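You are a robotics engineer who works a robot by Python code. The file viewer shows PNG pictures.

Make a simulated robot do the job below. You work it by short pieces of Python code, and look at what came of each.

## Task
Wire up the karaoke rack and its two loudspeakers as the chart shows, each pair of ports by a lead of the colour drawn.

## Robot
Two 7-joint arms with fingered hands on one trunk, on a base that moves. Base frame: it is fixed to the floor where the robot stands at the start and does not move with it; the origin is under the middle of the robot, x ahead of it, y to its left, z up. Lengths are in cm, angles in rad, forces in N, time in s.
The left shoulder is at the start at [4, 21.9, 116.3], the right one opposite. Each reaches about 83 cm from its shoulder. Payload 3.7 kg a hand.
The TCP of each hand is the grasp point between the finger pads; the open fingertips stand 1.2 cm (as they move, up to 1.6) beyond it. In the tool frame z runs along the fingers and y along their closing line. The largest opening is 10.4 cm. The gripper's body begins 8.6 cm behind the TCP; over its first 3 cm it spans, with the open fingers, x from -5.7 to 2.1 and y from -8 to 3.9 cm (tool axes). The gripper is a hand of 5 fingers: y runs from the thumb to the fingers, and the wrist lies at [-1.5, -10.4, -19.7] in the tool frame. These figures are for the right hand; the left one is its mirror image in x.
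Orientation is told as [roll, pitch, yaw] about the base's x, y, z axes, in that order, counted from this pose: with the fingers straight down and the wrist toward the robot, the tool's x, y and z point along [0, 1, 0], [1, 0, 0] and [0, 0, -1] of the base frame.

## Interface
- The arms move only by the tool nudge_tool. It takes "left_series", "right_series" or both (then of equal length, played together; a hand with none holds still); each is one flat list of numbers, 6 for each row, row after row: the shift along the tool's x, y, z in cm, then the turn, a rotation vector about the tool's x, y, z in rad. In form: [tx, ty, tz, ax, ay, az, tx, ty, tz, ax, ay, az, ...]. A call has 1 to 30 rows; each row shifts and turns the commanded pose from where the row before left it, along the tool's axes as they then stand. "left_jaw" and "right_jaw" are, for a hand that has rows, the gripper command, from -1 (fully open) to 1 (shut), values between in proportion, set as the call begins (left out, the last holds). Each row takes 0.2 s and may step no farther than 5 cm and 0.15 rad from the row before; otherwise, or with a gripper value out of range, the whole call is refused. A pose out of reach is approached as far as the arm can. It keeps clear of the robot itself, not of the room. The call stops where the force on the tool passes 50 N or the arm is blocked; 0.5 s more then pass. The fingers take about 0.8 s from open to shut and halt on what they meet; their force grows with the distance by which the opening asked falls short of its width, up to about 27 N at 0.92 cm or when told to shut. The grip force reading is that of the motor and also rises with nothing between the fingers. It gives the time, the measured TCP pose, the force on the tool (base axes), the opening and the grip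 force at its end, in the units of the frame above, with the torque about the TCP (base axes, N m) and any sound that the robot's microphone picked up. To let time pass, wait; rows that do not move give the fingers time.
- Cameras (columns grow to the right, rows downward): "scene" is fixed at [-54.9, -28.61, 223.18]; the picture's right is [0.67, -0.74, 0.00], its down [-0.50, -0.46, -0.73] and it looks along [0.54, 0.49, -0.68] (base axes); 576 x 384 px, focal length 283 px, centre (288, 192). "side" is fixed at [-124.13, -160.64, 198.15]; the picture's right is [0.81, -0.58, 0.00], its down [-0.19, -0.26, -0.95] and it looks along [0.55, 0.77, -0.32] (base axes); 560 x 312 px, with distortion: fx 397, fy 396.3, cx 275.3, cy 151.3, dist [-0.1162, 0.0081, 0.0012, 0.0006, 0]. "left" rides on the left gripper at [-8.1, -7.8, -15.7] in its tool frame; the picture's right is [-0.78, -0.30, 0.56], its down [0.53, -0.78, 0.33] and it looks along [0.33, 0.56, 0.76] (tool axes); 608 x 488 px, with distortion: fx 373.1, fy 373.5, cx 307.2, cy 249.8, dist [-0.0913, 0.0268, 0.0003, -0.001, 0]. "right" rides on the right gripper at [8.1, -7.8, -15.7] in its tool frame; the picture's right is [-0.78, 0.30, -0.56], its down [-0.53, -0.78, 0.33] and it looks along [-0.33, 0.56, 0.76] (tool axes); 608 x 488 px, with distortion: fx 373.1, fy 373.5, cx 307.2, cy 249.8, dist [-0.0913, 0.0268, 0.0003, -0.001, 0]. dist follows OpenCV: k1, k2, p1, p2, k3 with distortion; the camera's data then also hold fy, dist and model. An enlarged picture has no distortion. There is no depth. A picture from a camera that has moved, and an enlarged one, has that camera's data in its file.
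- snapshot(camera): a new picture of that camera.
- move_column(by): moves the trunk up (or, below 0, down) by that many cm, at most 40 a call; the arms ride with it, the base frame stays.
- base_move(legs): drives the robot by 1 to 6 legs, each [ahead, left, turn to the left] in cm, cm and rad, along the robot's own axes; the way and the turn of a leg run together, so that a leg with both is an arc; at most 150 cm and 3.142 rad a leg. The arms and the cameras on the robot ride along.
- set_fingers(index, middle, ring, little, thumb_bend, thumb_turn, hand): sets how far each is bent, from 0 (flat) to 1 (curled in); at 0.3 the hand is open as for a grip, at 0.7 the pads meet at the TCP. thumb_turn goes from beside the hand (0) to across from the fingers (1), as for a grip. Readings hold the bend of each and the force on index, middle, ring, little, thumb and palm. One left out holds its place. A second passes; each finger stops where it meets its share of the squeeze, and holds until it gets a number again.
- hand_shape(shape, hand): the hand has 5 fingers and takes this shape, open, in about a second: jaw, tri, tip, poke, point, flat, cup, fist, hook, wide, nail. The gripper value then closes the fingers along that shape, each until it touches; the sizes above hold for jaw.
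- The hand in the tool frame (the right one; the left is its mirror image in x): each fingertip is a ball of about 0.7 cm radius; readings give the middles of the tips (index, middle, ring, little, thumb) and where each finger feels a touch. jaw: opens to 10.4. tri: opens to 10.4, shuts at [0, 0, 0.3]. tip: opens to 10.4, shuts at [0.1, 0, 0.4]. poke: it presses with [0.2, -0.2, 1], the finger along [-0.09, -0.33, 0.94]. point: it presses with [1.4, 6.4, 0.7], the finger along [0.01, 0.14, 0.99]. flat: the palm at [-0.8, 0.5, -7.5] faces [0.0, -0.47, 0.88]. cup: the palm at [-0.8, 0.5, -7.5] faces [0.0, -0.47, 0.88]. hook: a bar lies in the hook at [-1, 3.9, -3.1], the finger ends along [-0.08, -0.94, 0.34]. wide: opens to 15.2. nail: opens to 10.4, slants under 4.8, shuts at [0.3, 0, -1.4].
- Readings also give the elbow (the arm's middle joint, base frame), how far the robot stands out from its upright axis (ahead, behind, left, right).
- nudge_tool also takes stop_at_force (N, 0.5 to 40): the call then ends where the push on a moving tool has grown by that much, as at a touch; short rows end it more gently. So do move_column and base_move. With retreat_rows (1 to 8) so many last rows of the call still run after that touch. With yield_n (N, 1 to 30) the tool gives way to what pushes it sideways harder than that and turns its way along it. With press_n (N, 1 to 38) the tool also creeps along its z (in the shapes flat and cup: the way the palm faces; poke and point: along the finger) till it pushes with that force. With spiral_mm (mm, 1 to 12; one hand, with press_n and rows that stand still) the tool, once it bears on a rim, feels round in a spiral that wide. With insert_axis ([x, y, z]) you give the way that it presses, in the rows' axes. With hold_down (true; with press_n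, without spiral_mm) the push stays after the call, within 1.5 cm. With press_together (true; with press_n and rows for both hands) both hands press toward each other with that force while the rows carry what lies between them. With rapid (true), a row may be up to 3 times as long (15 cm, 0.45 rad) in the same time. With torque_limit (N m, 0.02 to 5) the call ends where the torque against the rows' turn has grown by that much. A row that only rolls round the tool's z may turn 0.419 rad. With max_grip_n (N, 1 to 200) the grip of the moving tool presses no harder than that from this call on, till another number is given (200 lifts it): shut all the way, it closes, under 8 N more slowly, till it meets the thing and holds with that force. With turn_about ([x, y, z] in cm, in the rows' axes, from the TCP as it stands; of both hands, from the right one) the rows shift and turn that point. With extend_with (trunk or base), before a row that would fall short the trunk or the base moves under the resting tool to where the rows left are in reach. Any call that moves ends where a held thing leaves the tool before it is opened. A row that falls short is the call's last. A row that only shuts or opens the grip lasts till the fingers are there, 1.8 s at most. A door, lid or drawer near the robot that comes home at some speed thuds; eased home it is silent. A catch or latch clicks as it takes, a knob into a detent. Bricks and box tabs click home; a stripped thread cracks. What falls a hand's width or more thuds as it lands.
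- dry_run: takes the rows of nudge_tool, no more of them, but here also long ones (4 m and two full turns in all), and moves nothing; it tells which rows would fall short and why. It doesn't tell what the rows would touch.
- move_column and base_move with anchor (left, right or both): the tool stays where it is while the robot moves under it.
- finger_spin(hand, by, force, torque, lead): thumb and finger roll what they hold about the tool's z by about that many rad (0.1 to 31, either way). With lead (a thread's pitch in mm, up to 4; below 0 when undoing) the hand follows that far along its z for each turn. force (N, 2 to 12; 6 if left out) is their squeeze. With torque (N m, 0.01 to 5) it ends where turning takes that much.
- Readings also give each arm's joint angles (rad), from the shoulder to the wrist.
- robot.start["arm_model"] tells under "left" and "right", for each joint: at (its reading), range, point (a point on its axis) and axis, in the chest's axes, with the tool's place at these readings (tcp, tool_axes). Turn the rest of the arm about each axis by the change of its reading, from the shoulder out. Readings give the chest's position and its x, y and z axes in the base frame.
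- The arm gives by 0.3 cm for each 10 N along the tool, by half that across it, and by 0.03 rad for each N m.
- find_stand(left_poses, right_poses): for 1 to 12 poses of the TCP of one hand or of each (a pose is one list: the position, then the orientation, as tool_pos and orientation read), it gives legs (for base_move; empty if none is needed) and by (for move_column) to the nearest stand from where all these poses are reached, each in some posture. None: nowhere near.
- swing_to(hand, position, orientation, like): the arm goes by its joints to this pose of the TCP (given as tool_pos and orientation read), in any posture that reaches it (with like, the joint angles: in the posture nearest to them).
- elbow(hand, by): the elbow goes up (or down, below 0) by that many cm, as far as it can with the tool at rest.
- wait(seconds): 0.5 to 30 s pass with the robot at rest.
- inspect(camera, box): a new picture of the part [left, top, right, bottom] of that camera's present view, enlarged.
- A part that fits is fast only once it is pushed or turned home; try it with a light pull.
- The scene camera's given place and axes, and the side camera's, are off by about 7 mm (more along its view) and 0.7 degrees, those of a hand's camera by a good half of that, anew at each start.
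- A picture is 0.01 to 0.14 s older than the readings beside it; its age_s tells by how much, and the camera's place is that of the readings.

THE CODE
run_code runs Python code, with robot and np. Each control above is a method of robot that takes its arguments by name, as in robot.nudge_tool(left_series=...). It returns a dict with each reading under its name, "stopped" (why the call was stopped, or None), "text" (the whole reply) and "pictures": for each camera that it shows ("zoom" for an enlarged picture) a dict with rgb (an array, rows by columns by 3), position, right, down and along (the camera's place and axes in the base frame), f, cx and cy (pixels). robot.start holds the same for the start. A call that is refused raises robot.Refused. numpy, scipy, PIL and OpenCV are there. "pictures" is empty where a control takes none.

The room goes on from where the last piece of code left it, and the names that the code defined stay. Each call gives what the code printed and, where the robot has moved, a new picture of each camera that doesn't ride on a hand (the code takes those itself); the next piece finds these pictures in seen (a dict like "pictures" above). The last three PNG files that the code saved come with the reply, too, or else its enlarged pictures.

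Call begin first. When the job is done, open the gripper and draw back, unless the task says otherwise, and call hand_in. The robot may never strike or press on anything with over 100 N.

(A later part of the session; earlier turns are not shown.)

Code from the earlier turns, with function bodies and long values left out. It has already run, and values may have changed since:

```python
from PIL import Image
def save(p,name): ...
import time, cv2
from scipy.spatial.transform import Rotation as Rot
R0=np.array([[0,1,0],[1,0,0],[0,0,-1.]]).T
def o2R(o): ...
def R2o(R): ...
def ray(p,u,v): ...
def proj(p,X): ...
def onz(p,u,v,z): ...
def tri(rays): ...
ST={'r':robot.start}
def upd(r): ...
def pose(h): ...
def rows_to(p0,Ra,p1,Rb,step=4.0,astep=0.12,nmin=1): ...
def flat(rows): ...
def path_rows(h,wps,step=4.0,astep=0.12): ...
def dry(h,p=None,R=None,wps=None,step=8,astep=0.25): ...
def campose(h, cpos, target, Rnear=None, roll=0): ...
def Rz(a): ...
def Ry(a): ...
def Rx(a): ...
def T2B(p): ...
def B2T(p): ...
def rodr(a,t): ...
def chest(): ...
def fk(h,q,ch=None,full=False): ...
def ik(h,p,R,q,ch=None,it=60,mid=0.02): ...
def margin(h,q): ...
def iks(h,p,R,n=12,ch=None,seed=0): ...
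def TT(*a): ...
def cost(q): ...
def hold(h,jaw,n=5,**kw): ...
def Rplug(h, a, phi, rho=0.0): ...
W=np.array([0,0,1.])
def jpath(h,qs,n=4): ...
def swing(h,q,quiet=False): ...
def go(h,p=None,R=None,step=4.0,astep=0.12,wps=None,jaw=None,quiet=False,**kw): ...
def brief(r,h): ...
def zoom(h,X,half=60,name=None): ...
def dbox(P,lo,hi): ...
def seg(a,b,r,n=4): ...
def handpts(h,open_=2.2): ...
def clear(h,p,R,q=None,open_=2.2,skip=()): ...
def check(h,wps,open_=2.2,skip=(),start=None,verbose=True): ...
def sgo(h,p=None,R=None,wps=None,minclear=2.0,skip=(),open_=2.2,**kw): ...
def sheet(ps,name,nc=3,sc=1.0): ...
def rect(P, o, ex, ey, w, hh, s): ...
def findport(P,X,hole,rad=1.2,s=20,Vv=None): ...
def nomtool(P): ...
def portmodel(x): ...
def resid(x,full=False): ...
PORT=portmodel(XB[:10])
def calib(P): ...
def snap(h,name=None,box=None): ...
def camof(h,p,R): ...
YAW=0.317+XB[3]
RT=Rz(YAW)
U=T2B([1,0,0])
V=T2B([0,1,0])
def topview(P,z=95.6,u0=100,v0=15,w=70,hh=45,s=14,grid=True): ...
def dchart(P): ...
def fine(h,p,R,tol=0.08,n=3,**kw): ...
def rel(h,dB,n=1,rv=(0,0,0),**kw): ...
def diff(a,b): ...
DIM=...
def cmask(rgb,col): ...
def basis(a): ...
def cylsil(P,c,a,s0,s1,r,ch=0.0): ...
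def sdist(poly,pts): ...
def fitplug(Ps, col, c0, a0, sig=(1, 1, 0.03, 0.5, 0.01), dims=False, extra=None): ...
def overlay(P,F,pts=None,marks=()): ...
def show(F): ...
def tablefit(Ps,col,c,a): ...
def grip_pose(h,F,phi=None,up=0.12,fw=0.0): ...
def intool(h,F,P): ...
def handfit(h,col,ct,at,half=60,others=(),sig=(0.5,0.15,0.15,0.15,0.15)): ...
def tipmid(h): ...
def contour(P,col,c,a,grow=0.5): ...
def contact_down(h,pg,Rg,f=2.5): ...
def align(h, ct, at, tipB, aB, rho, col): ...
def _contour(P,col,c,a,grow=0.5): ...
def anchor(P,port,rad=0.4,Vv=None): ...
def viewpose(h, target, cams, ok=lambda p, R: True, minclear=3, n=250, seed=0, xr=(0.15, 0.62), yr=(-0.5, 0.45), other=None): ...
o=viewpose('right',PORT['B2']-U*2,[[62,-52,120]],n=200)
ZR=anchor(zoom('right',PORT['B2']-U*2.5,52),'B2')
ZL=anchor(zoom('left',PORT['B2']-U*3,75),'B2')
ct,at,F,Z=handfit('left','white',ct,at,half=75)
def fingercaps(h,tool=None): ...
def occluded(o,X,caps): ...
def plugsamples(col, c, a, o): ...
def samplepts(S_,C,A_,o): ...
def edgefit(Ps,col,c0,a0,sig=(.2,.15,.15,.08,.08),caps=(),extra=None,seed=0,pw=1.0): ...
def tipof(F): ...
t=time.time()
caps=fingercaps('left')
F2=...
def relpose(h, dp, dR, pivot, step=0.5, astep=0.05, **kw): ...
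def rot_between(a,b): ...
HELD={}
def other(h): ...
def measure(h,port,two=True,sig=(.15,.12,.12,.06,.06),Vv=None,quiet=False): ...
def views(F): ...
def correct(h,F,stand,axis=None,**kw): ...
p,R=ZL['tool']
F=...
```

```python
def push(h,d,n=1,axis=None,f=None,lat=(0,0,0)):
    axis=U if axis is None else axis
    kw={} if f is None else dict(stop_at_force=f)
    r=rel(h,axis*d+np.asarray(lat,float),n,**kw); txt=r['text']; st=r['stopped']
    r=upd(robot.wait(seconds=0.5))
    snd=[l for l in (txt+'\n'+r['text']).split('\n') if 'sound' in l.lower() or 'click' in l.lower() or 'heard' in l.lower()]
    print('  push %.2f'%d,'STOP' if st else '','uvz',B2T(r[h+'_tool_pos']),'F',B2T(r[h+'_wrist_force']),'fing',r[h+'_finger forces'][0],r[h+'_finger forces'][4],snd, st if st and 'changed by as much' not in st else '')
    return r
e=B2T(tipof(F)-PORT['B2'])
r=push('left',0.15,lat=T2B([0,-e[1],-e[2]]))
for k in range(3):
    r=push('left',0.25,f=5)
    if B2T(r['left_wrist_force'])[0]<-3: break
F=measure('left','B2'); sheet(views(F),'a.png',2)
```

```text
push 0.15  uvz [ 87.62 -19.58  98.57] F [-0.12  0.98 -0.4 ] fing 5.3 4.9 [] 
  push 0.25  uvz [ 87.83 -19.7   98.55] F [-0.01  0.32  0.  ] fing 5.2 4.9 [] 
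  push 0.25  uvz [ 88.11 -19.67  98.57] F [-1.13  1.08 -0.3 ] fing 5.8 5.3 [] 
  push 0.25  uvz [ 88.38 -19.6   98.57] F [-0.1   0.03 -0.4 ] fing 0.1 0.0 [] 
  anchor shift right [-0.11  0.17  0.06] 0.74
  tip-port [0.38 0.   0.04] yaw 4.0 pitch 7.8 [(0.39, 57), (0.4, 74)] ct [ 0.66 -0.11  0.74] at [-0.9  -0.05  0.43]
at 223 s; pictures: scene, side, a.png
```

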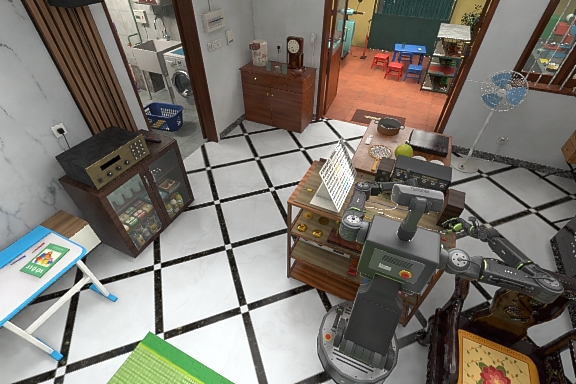

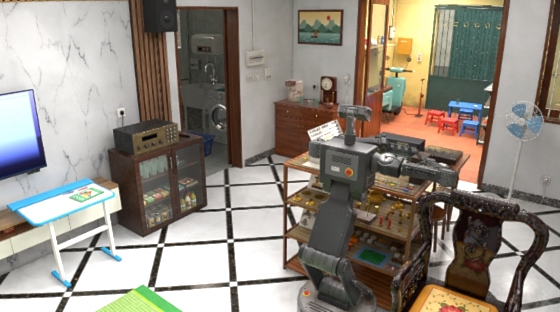

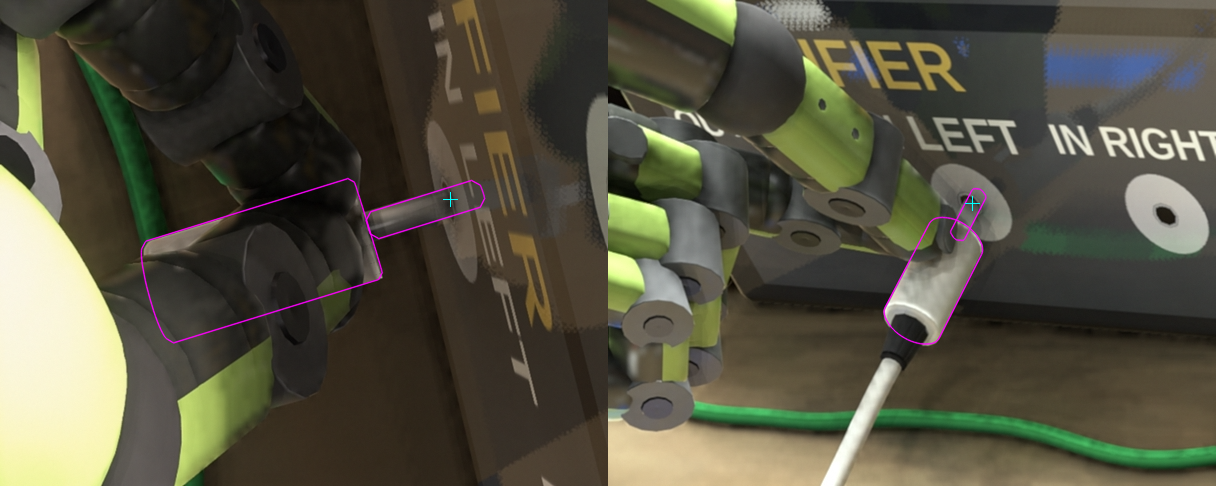

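```python
r=hold('left',0.55,n=3); r=upd(robot.wait(seconds=0.5)); print(r['left_fingertips'])
F=measure('left','B2',sig=(.15,.15,.15,.08,.08)); ims=views(F)
def centre_on(h,F,fw=0.0,deep=0.05,tipc=(0,0,0.35)):
    col,ct,at=HELD[h]; s=1 if h=='right' else -1
    dn=np.array([-s*at[2],0,abs(at[0])]); dn/=np.linalg.norm(dn)
    d=ct+at*fw+dn*deep-np.array(tipc); R=pose(h)[1]
    r=rel(h,R@d,max(1,int(np.linalg.norm(d)/0.3))); HELD[h]=(col,ct-d,at); upd(robot.wait(seconds=0.5)); return r
r=centre_on('left',F,fw=0.0,deep=0.05,tipc=(-0.08,0,0.35))
F=measure('left','B2'); ims+=views(F); sheet(ims,'a.png',2,0.8)
```

```text
[[0.04, 1.91, 0.48], [0.88, -0.4, -4.68], [2.5, -0.7, -5.49], [3.59, -0.78, -6.23], [-0.04, -1.86, 0.26]]
  anchor failed right None
  tip-port [ 0.38 -0.   -0.13] yaw 1.9 pitch 7.3 [(0.58, 101), (0.43, 63)] ct [ 0.73 -0.03  0.81] at [-0.89 -0.08  0.45]
  anchor failed right 0.3772103190422058
  tip-port [ 0.4   0.01 -0.09] yaw 1.9 pitch 8.3 [(0.57, 103), (0.38, 49)] ct [-0.18  0.03  0.35] at [-0.9  -0.08  0.43]
at 226 s; pictures: scene, side, a.png
```

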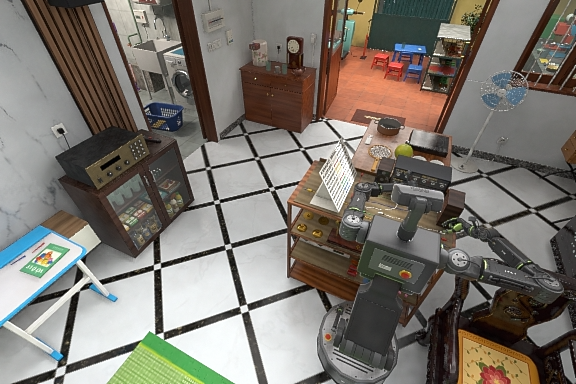

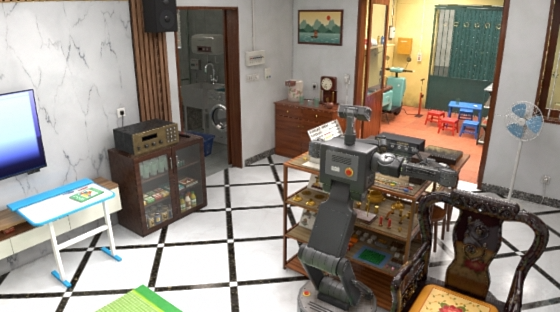

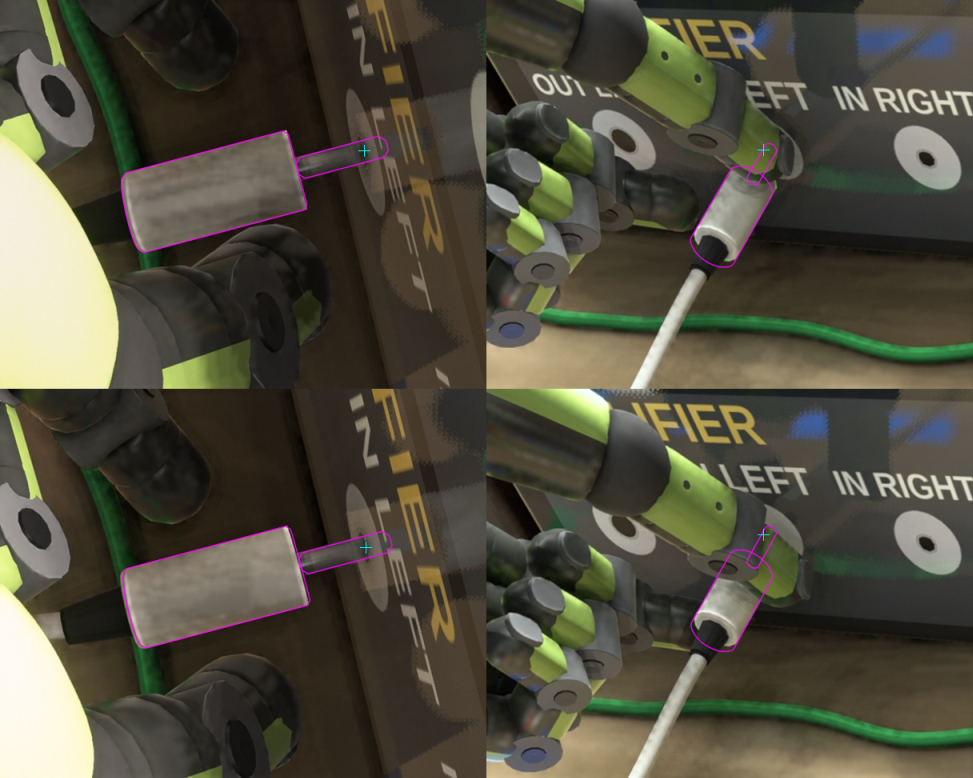

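```python
r=hold('left',1,n=3,max_grip_n=5); r=hold('left',1,n=3,max_grip_n=18); print(r['left_finger forces'],r['left_fingertips'][0],r['left_fingertips'][4],B2T(r['left_wrist_force']))
F=measure('left','B2')
r=relpose('left',np.zeros(3),rot_between(F['a'],U),PORT['B2']+U*0.15); upd(robot.wait(seconds=0.5))
F=measure('left','B2'); ims=views(F)
for k in range(2):
    r=push('left',0.15,f=6)
    if B2T(r['left_wrist_force'])[0]<-5 or r['left_finger forces'][0]<1: break
F=measure('left','B2'); ims+=views(F); sheet(ims,'a.png',2,0.8)
```

```text
[15.5, 0.0, 0.0, 0.0, 15.1, 0.0] [-0.17, 1.19, 0.43] [-0.06, -1.0, 0.18] [-0.57  0.18  0.4 ]
  anchor shift right [-0.12  0.17  0.07] 0.89
  tip-port [0.3  0.02 0.21] yaw -1.9 pitch 8.6 [(0.52, 91), (0.27, 48)] ct [-0.31  0.07  0.02] at [-0.88 -0.15  0.45]
  anchor failed left None
  anchor failed right 0.6778148412704468
  tip-port [0.38 0.01 0.17] yaw -0.0 pitch 2.1 [(0.55, 88), (0.27, 45)] ct [-0.25  0.14  0.14] at [-0.89 -0.16  0.42]
  push 0.15  uvz [ 88.03 -20.14  98.14] F [-1.22 -0.57 -0.5 ] fing 16.2 16.0 [] 
  push 0.15  uvz [ 88.12 -20.03  98.19] F [-3.98 -0.34 -1.1 ] fing 15.2 14.8 [] 
  anchor failed left None
  anchor failed right 0.6164931654930115
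  tip-port [0.64 0.06 0.09] yaw -4.2 pitch 2.1 [(0.52, 82), (0.26, 48)] ct [-0.3   0.21  0.19] at [-0.87 -0.23  0.44]
at 232 s; pictures: scene, side, a.png
```

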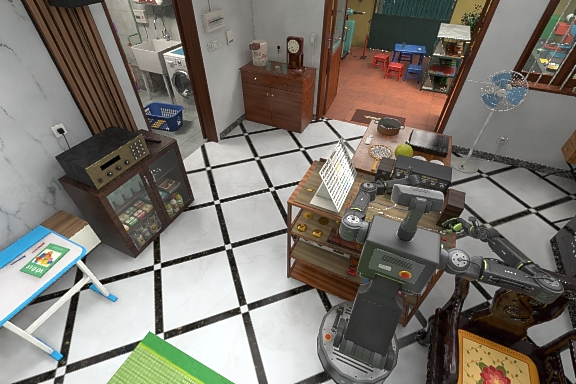

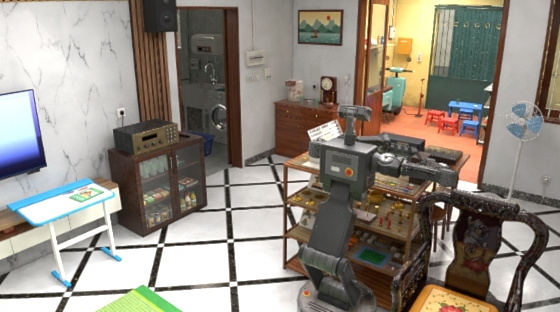

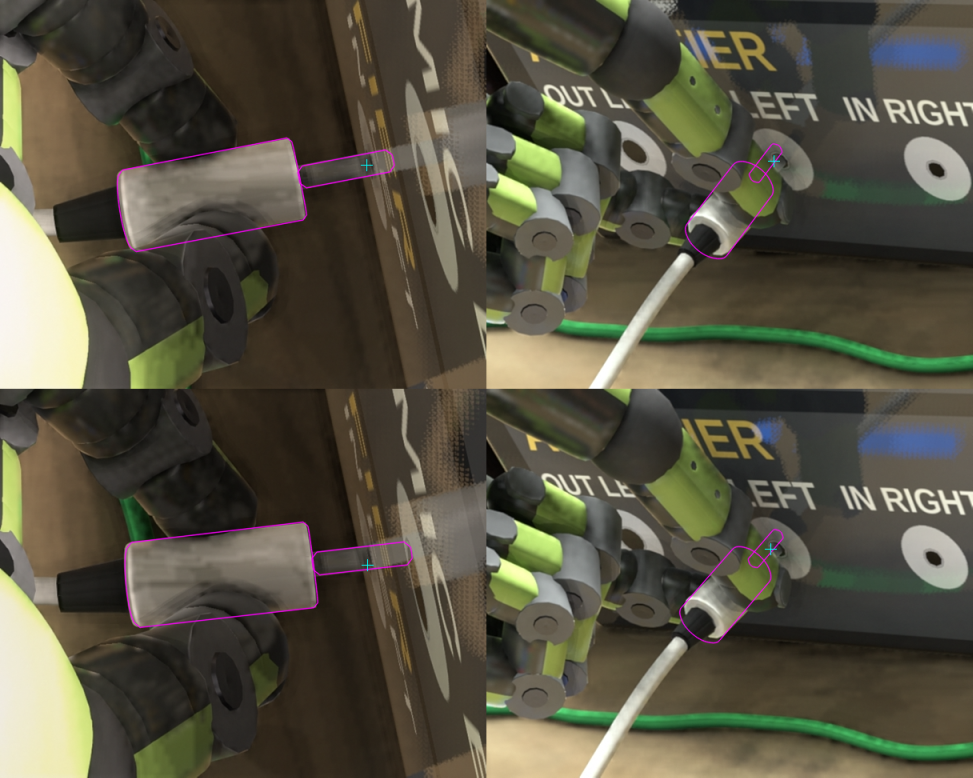

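```python
r=ST['r']; print(B2T(r['left_torque']),B2T(r['left_wrist_force'])); p,R=pose('left'); print('cam',B2T(camof('left',p,R)[0]),clear('left',p,R,open_=1.1,skip=('tips','table')))
zoom('scene',camof('left',p,R)[0],28,'a.png')
r=push('left',-0.12)
r=hold('left',0.58,n=3); r=upd(robot.wait(seconds=0.5))
F=measure('left','B2')
p,R=pose('left'); Rn=Rplug('left',U,np.radians(50),np.radians(-25))
r=relpose('left',np.zeros(3),Rn@R.T,F['c']); upd(robot.wait(seconds=0.5))
p,R=pose('left'); HELD['left']=('white',R.T@(F['c']-p),R.T@F['a'])
F=measure('left','B2',sig=(.2,.2,.2,.08,.08)); sheet(views(F),'b.png',2,0.8)
```

```text
[0.02 0.06 0.  ] [-3.98 -0.34 -1.1 ]
cam [ 89.53 -19.16 117.11] (-0.3, 'rack', 'cam', 49)
  push -0.12  uvz [ 88.08 -20.11  98.24] F [-0.74 -1.03 -0.2 ] fing 16.4 17.0 [] 
  anchor failed left None
  anchor failed right 0.23524010181427002
  tip-port [ 0.65  0.02 -0.16] yaw 0.8 pitch 3.3 [(0.63, 103), (0.42, 54)] ct [-0.18  0.19  0.41] at [-0.9  -0.15  0.4 ]
  anchor failed right 0.3065640926361084
  tip-port [ 0.67  0.   -0.15] yaw 0.8 pitch 3.1 [(0.52, 103), (0.38, 44)] ct [-0.21  0.31  0.53] at [-0.8  -0.01  0.59]
at 238 s; pictures: scene, side, a.png, b.png
```

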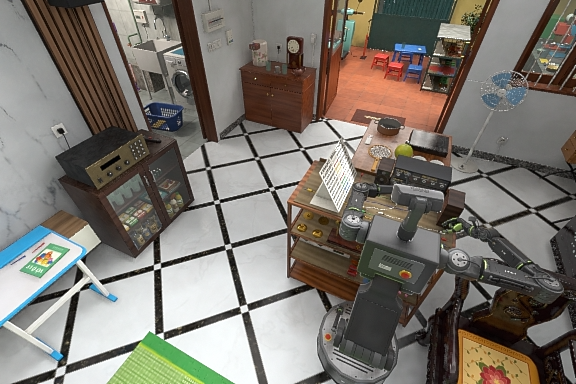

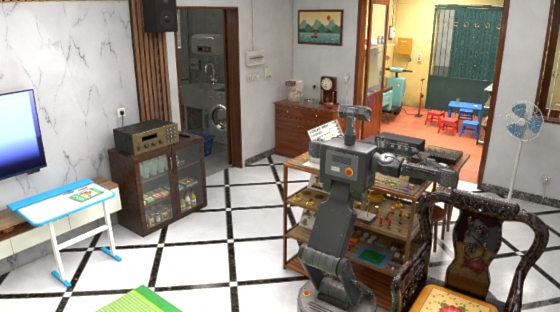

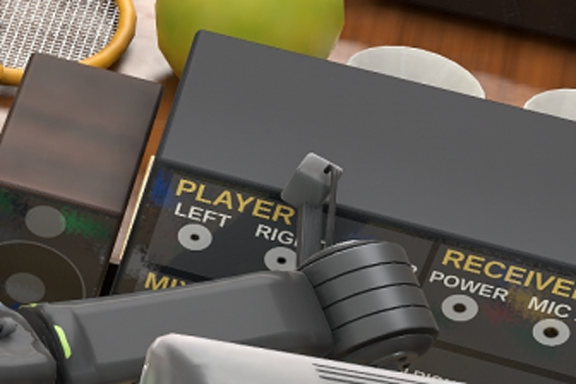

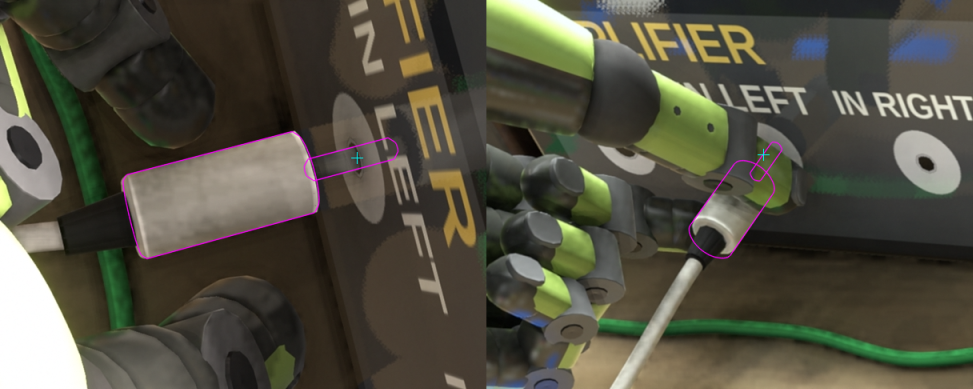

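```python
# plug lies on the port's axis
p,R=F['Ps'][0]['tool']; o,d=ray(F['Ps'][0],*proj(F['Ps'][0],F['c'])); c=o+d*((PORT['B2'][2]-0.07-o[2])/d[2])
HELD['left']=('white',R.T@(c-p),R.T@U); print(HELD['left'])
r=centre_on('left',F,fw=0.0,deep=0.08,tipc=(-0.08,0.05,0.35))
r=hold('left',1,n=3,max_grip_n=5); r=hold('left',1,n=3,max_grip_n=18); print(r['left_finger forces'],r['left_fingertips'][0],r['left_fingertips'][4],B2T(r['left_wrist_force']))
for k in range(7):
    r=push('left',0.2,f=10)
    if B2T(r['left_wrist_force'])[0]<-9.5 or r['left_finger forces'][0]<1: break
F=measure('left','B2',sig=(.4,.15,.15,.08,.08)); sheet(views(F),'b.png',2,0.8)
```

```text
('white', array([-0.31,  0.22,  0.34]), array([-0.77,  0.  ,  0.64]))
[15.2, 0.1, 0.1, 0.0, 14.6, 0.1] [-0.09, 0.9, 0.38] [-0.03, -1.08, 0.18] [0.56 0.46 1.4 ]
  push 0.20  uvz [ 88.26 -19.89  98.03] F [-3.13  1.38  0.  ] fing 15.9 15.1 [] 
  push 0.20  uvz [ 88.28 -19.8   97.86] F [-5.51  1.8  -0.2 ] fing 16.0 15.4 [] 
  push 0.20  uvz [ 88.4  -19.81  98.02] F [-7.14  0.94  1.4 ] fing 15.9 15.8 [] 
  push 0.20  uvz [ 88.49 -19.74  98.08] F [-9.94  1.7   1.9 ] fing 17.5 17.2 [] 
  anchor failed right 0.621300995349884
  tip-port [ 0.81  0.01 -0.21] yaw -0.4 pitch 3.0 [(0.43, 77), (0.36, 54)] ct [0.16 0.06 0.37] at [-0.8  -0.03  0.6 ]
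at 246 s; pictures: scene, side, b.png
```

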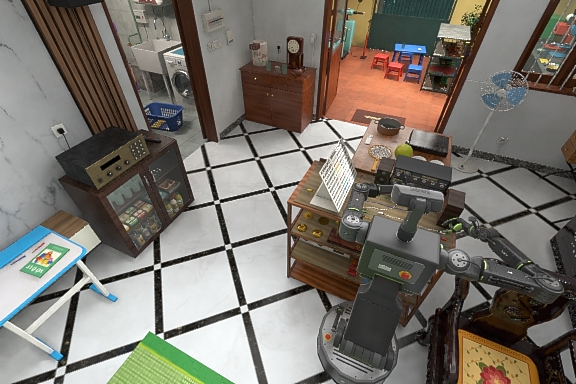

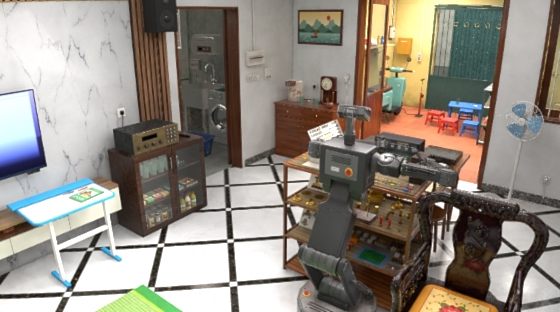

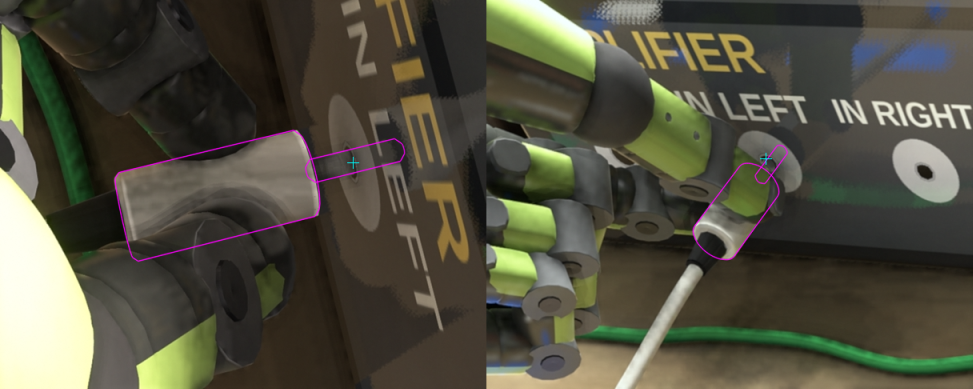

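```python
for k in range(5):
    r=push('left',0.15,f=8,lat=-W*0.02-V*0.02)
    if B2T(r['left_wrist_force'])[0]<-15 or r['left_finger forces'][0]<1 or B2T(r['left_wrist_force'])[0]>-7: break
F=measure('left','B2',sig=(.4,.15,.15,.08,.08)); sheet(views(F),'b.png',2,0.8); print(r['text'])
```

```text
push 0.15  uvz [ 88.53 -19.95  98.08] F [-12.14   2.7    1.4 ] fing 18.0 17.3 [] 
  push 0.15  uvz [ 88.56 -19.97  98.09] F [-13.73   2.98   2.4 ] fing 17.8 16.9 [] 
  push 0.15  uvz [ 88.69 -19.91  98.12] F [-15.46   3.82   2.7 ] fing 18.3 16.9 [] 
  anchor failed right 0.505057156085968
  tip-port [ 0.94  0.01 -0.16] yaw 1.0 pitch 2.6 [(0.4, 77), (0.28, 54)] ct [0.21 0.08 0.37] at [-0.8  -0.01  0.6 ]
time_s: 249.0
left_tool_pos: [90.62, 7.09, 98.12]
left_orientation: [-0.685, 0.438, 1.875]
left_wrist_force: [-15.9, -0.9, 2.7]
left_mean force: [-15.73, -1.32, 2.31]
left_torque: [-0.03, 0.08, 0.01]
left_gripper_width: 0.66
left_finger_force: 18.3
left_shape: tip
left_bend: [0.68, 1.0, 1.0, 1.0, 0.67, 1.0]
left_finger forces: [18.3, 0.1, 0.0, 0.0, 16.9, 0.1]
left_fingertips: [[-0.09, 0.9, 0.38], [0.8, -0.22, -5.83], [2.5, -0.53, -6.47], [3.65, -0.49, -7.06], [0.13, -1.05, 0.14]]
left_touch: [[0.0, 0.56, 0.46], -, -, -, [0.19, -0.45, 0.33]]
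left_joint angles: [1.408, 0.126, -1.531, 1.21, -2.344, 1.545, -0.115]
left_elbow: [56.08, 18.84, 117.01]
right_tool_pos: [75.58, -24.12, 104.67]
right_orientation: [0.787, 0.019, 0.319]
right_wrist_force: [0.1, 0.7, -1.1]
right_mean force: [0.06, -0.22, -0.06]
right_torque: [-0.01, 0.0, -0.01]
right_gripper_width: 3.48
right_finger_force: 0.0
right_shape: tip
right_bend: [0.56, 0.93, 0.95, 0.96, 0.57, 1.0]
right_finger forces: [0.0, 0.0, 0.1, 0.0, 0.0, 0.0]
right_fingertips: [[0.0, 2.47, 0.45], [-0.86, -0.41, -4.65], [-2.5, -0.65, -5.51], [-3.59, -0.78, -6.18], [-0.01, -2.54, 0.28]]
right_joint angles: [2.056, 1.581, -2.217, 2.215, -1.461, 0.503, -2.351]
right_elbow: [52.38, -64.35, 121.53]
trunk travel left (down, up): [-45.9, 1.3]
robot x, y, heading: [29.94, -14.6, 0.319]
stands out: [65.7, 30.2, 30.3, 60.4]
chest position: [30.05, -15.11, 121.93]
chest axes: [[0.9499, 0.3124, 0.0011], [-0.3124, 0.9499, 0.0011], [-0.0007, -0.0014, 1.0]]
at 249 s; pictures: scene, side, b.png
```

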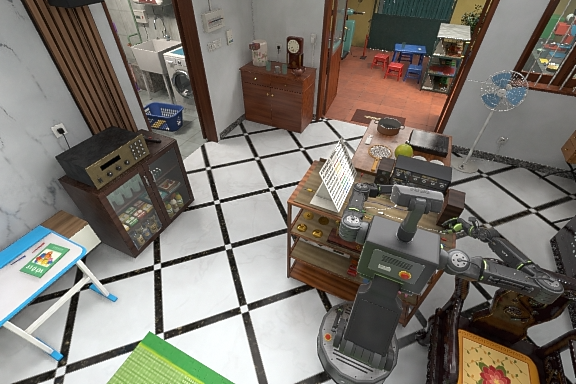

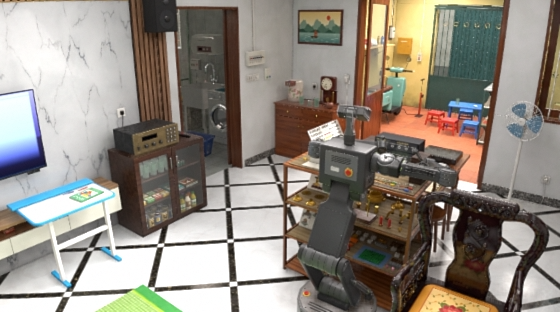

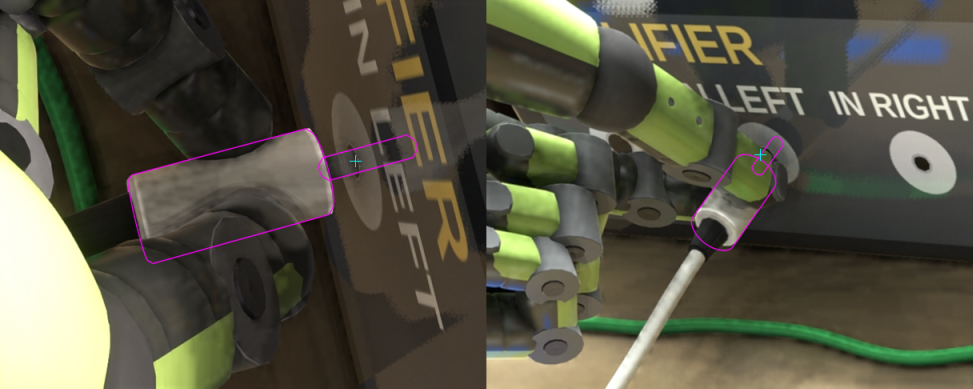

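```python
def meanF(r,h): return np.array(r.get(h+'_mean force',r[h+'_wrist_force']),float)
def push(h,d,n=1,axis=None,f=None,lat=(0,0,0)):
    axis=U if axis is None else axis
    kw={} if f is None else dict(stop_at_force=f)
    r=rel(h,axis*d+np.asarray(lat,float),n,**kw); txt=r['text']; st=r['stopped']
    r=upd(robot.wait(seconds=0.5))
    snd=[l for l in (txt+'\n'+r['text']).split('\n') if 'sound' in l.lower() or 'click' in l.lower() or 'heard' in l.lower()]
    print('  push %.2f'%d,'STOP' if st else '','uvz',B2T(r[h+'_tool_pos']),'F',B2T(meanF(r,h)).round(1),'T',B2T(r[h+'_torque']),'fing',r[h+'_finger forces'][0],r[h+'_finger forces'][4],snd or '', st if st and 'changed by as much' not in st else '')
    r['snd']=snd
    return r
for k in range(4):
    Fm=meanF(ST['r'],'left'); lat=(Fm-U*(Fm@U))/35
    r=push('left',0.0 if Fm@U<-13 else 0.1,lat=lat)
F=measure('left','B2',sig=(.4,.15,.15,.08,.08)); sheet(views(F),'b.png',2,0.8)
```

```text
push 0.00  uvz [ 88.71 -19.76  98.16] F [-15.5   2.7   2.6] T [0.02 0.06 0.04] fing 17.9 16.8  
  push 0.00  uvz [ 88.75 -19.76  98.16] F [-13.9   2.4   2.4] T [0.01 0.05 0.  ] fing 18.1 17.3  
  push 0.00  uvz [ 89.06 -19.71  98.36] F [-8.7 -0.3  0.8] T [-0.    0.03 -0.02] fing 16.4 16.9 ['heard: snap'] 
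  push 0.10  uvz [ 89.06 -19.72  98.37] F [-8.9 -0.3  1. ] T [ 0.02  0.07 -0.01] fing 16.4 16.7  
  anchor failed left 0.5717912912368774
  anchor failed right 0.18806244432926178
  tip-port [ 1.54  0.1  -0.24] yaw 0.0 pitch 0.5 [(0.33, 66), (0.26, 66)] ct [0.2  0.13 0.58] at [-0.78 -0.    0.63]
at 253 s; pictures: scene, side, b.png
```

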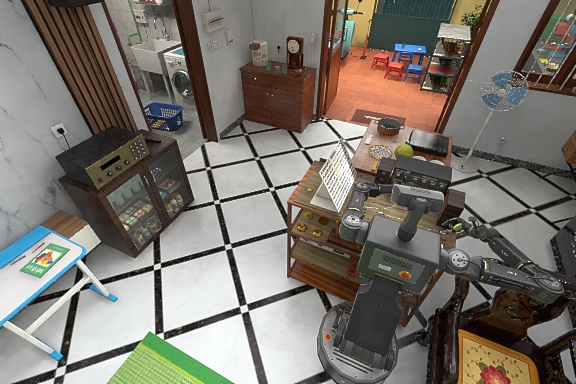

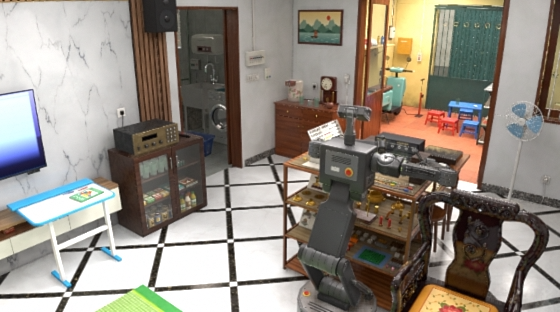

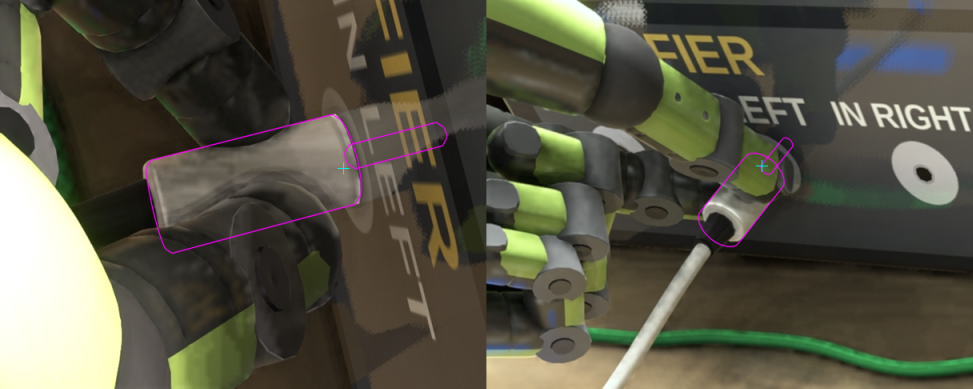

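```python
for k in range(4):
    r=push('left',-0.2)
    if meanF(r,'left')@U>2.5: break
r=push('left',0.15)
r=hold('left',0.55,n=3)
p,R=pose('left'); sgo('left',p-U*3+W*4,R,minclear=0,skip=('tips',),step=1.5)
upd(robot.wait(seconds=0.5))
Za=anchor(zoom('left',PORT['B2'],60),'B3'); Zb=zoom('right',PORT['B2'],52); sheet([Za,Zb],'a.png',2,0.8)
P=snap('right'); Image.fromarray(topview(P,z=95.0,u0=95,v0=15,w=70,hh=40,s=12)).save('b.png')
```

```text
push -0.20  uvz [ 89.03 -19.71  98.38] F [-7.4  0.5  0.2] T [-0.    0.02 -0.02] fing 16.2 16.1  
  push -0.20  uvz [ 88.91 -19.87  98.22] F [-2.7  0.2  0.4] T [-0.    0.02  0.01] fing 14.6 15.2  
  push -0.20  uvz [ 88.88 -19.86  98.21] F [ 0.2 -0.5  0.6] T [-0.03  0.01 -0.04] fing 14.8 15.8  
  push -0.20  uvz [ 88.86 -19.68  98.18] F [ 3.6 -1.2  0.3] T [-0.02 -0.03 -0.06] fing 14.2 15.7  
  push 0.15  uvz [ 88.91 -19.67  98.19] F [ 2.3 -1.4  0.4] T [-0.04  0.03 -0.02] fing 14.0 16.3  
left t=260.5 stop: None uvz [ 85.84 -19.53 102.2 ] F(uvz) [0.36 0.83 0.4 ] w 2.45 gf 0.0 q [ 1.46  0.2  -1.5   1.42 -2.3   1.67 -0.05]
  anchor failed left None
at 261 s; pictures: scene, side, a.png, b.png
```

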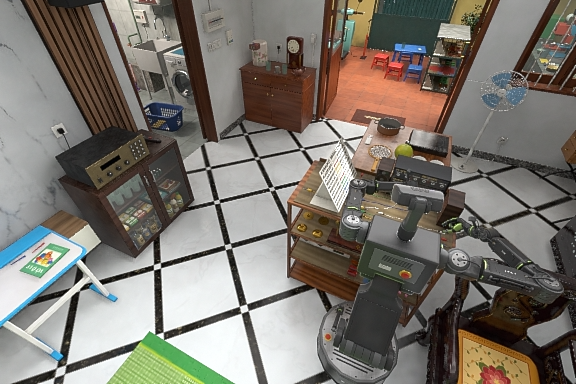

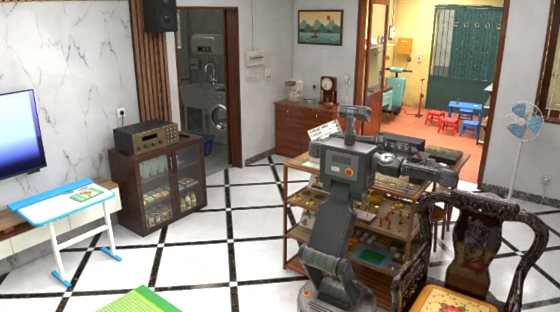

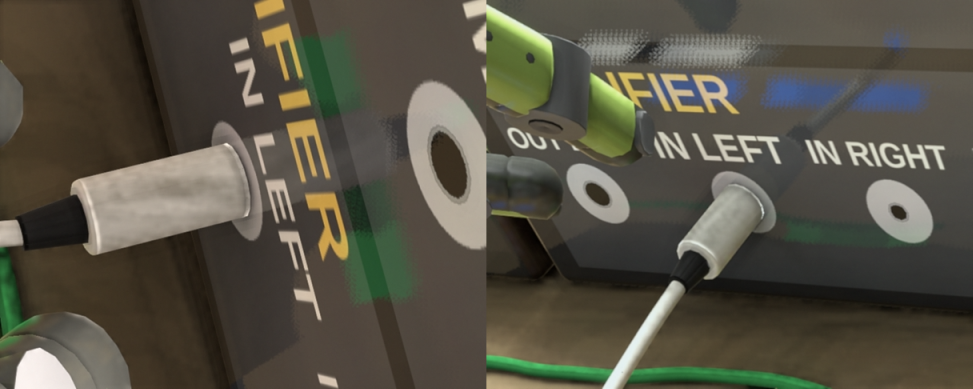

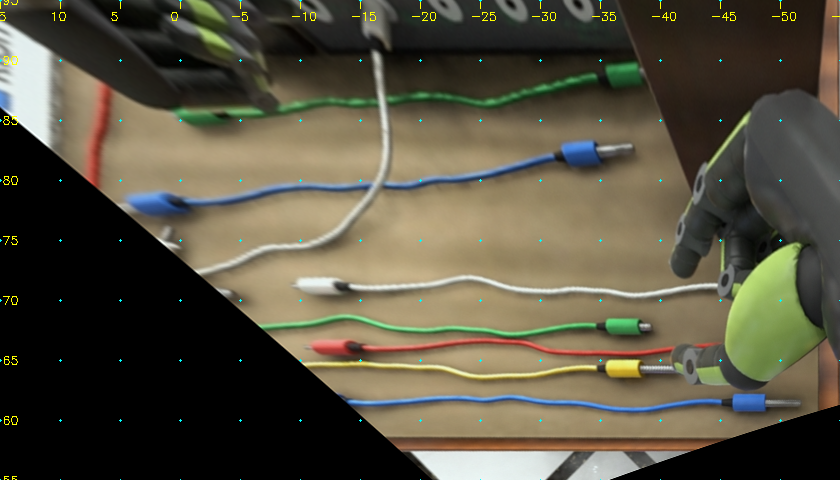

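```python
DONE={'B2':'white'}
sgo('left',wps=[(T2B([78,-18,110]),None),(T2B([70,-16,116]),Rplug('left',-V,np.radians(60)))],minclear=1.5,quiet=True)
sgo('right',wps=[(T2B([64,-47,120]),None),(T2B([72,-48.4,124]),RT@Rz(-0.7)@R0)],quiet=True)
r=upd(robot.hand_shape(shape='jaw',hand='right')); r=hold('right',-1,n=2,max_grip_n=200)
RS=RT@Rz(-np.pi/2-0.04)@R0
sgo('right',T2B([83.2,-48.2,116]),RS,open_=5.9,minclear=1.5); fine('right',T2B([83.2,-48.2,115]),RS)
upd(robot.wait(seconds=0.5)); P=snap('right'); a=topview(P,z=112.5,u0=95,v0=-38,w=20,hh=24,s=20); sheet([a,snap('left')],'a.png',2)
```

```text
right t=272.7 stop: None uvz [ 83.3  -48.3  116.06] F(uvz) [ 0.18  0.57 -1.  ] w 9.65 gf 0.0 q [ 2.04  0.33 -2.04  1.02 -1.57  1.93 -1.03]
at 277 s; pictures: scene, side, a.png
```

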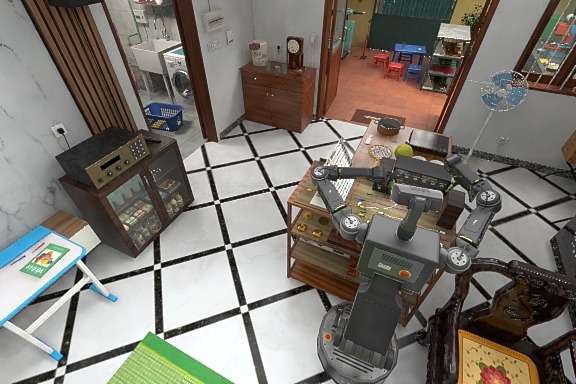

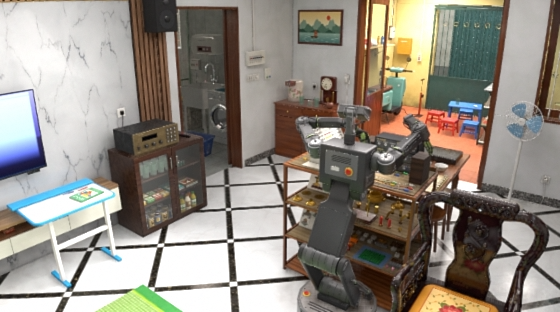

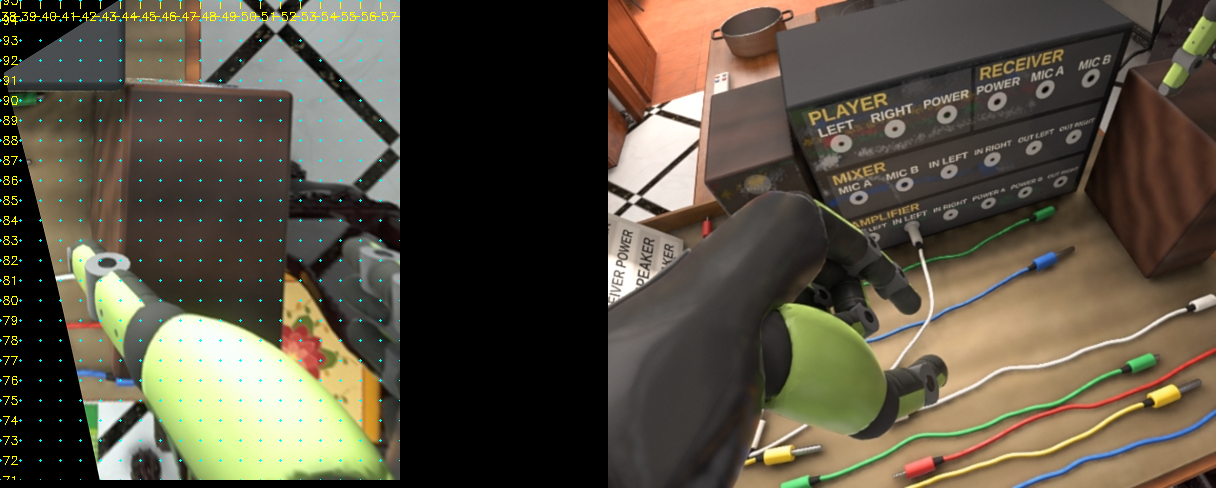

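```python
r=go('right',T2B([83.2,-48.2,111.0]),RS,step=1,stop_at_force=4)
r=hold('right',1,n=6,max_grip_n=200); r=upd(robot.wait(seconds=0.5)); brief(r,'right'); print(r['right_finger forces'],r['right_fingertips'])
r=push('right',0.2,axis=W)
SC=T2B([83.05,-48.2,0])
def turnspk(da,dp,n):
    p,R=pose('right'); rows=[]; pv=p.copy()
    rows=rows_to(p,R,p+dp,Rz(da)@R,nmin=n); r=upd(robot.nudge_tool(right_series=flat(rows),stop_at_force=18)); brief(r,'right')
    r=upd(robot.wait(seconds=0.5)); print('F',B2T(meanF(r,'right')),'T',B2T(r['right_torque']),r['right_finger forces'],'yaw',np.degrees(r['right_orientation'][2]-YAW))
    return r
r=turnspk(np.radians(28),T2B([-1.2,0.0,0]),12)
P=snap('right'); a=topview(P,z=112.5,u0=95,v0=-36,w=22,hh=24,s=20); sheet([a,snap('left')],'a.png',2)
```

```text
right t=281.2 stop: None uvz [ 83.31 -48.3  110.86] F(uvz) [ 0.67 -0.21  0.  ] w 9.65 gf 0.2 q [ 1.97  0.36 -2.05  1.1  -1.6   1.86 -0.94]
right t=283.8 stop: None uvz [ 83.25 -48.22 110.96] F(uvz) [ 0.65  0.74 -0.4 ] w 7.61 gf 26.2 q [ 1.97  0.36 -2.05  1.1  -1.6   1.86 -0.94]
[15.1, 6.8, 4.0, 2.7, 29.5, 0.0] [[0.58, 4.67, 0.39], [-1.11, 4.7, 0.43], [-2.82, 4.7, 0.04], [-4.3, 4.74, -1.41], [0.02, -4.65, 0.34]]
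  push 0.20  uvz [ 83.25 -48.22 110.98] F [-0.   1.4 -3.8] T [ 0.04 -0.01  0.22] fing 15.0 29.4  
right t=287.6 stop: None uvz [ 82.08 -48.31 110.98] F(uvz) [ 0.4   0.61 -5.3 ] w 7.67 gf 27.4 q [ 2.07  0.53 -2.07  1.46 -1.72  1.66 -1.18]
F [ 0.63  1.08 -5.07] T [ 0.01  0.02 -0.37] [15.9, 7.1, 4.4, 2.5, 30.4, 0.0] yaw -64.68100078959854
at 288 s; pictures: scene, side, a.png
```

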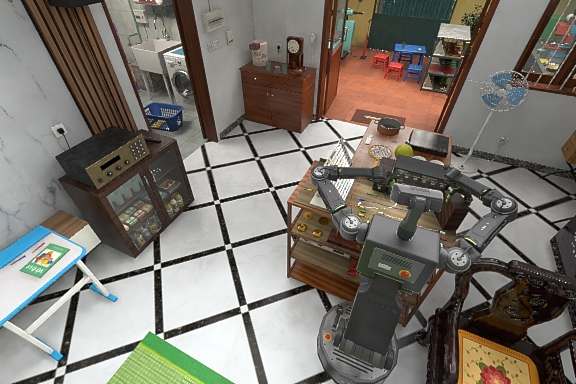

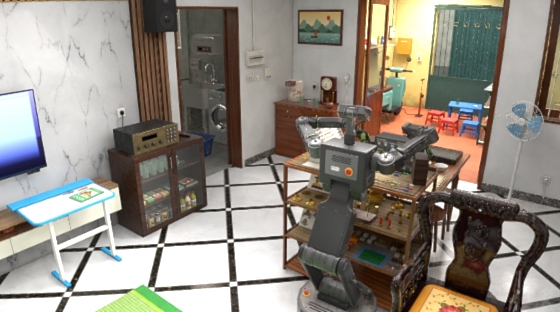

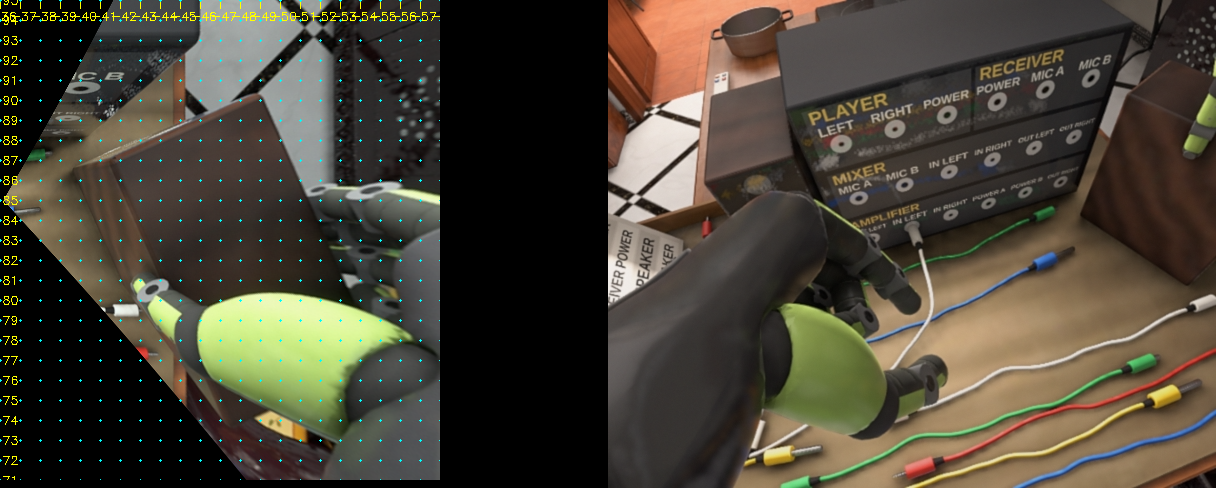

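```python
r=turnspk(np.radians(33),T2B([-0.8,0.2,0]),12)
if not r['stopped']: r=turnspk(np.radians(33),T2B([0,0.6,0]),12)
P=snap('right'); a=topview(P,z=112.5,u0=95,v0=-36,w=22,hh=24,s=20); sheet([a,snap('left')],'a.png',2)
```

```text
right t=291.0 stop: None uvz [ 81.36 -48.15 111.05] F(uvz) [ 0.24 -0.6  -4.  ] w 7.63 gf 26.8 q [ 2.11  0.74 -2.04  1.71 -1.85  1.38 -1.61]
F [-0.1  -0.53 -4.44] T [ 0.01  0.06 -0.33] [15.6, 7.1, 4.0, 2.7, 29.1, 0.0] yaw -31.85051912860238
right t=294.3 stop: None uvz [ 81.26 -47.64 111.08] F(uvz) [-1.13 -0.6  -1.5 ] w 7.66 gf 26.5 q [ 2.09  0.9  -2.    1.73 -1.76  1.07 -2.24]
F [ 0.42 -0.95 -2.  ] T [-0.05 -0.06 -0.39] [16.1, 6.7, 3.7, 3.5, 29.5, 0.0] yaw 0.8653709733676327
at 295 s; pictures: scene, side, a.png
```

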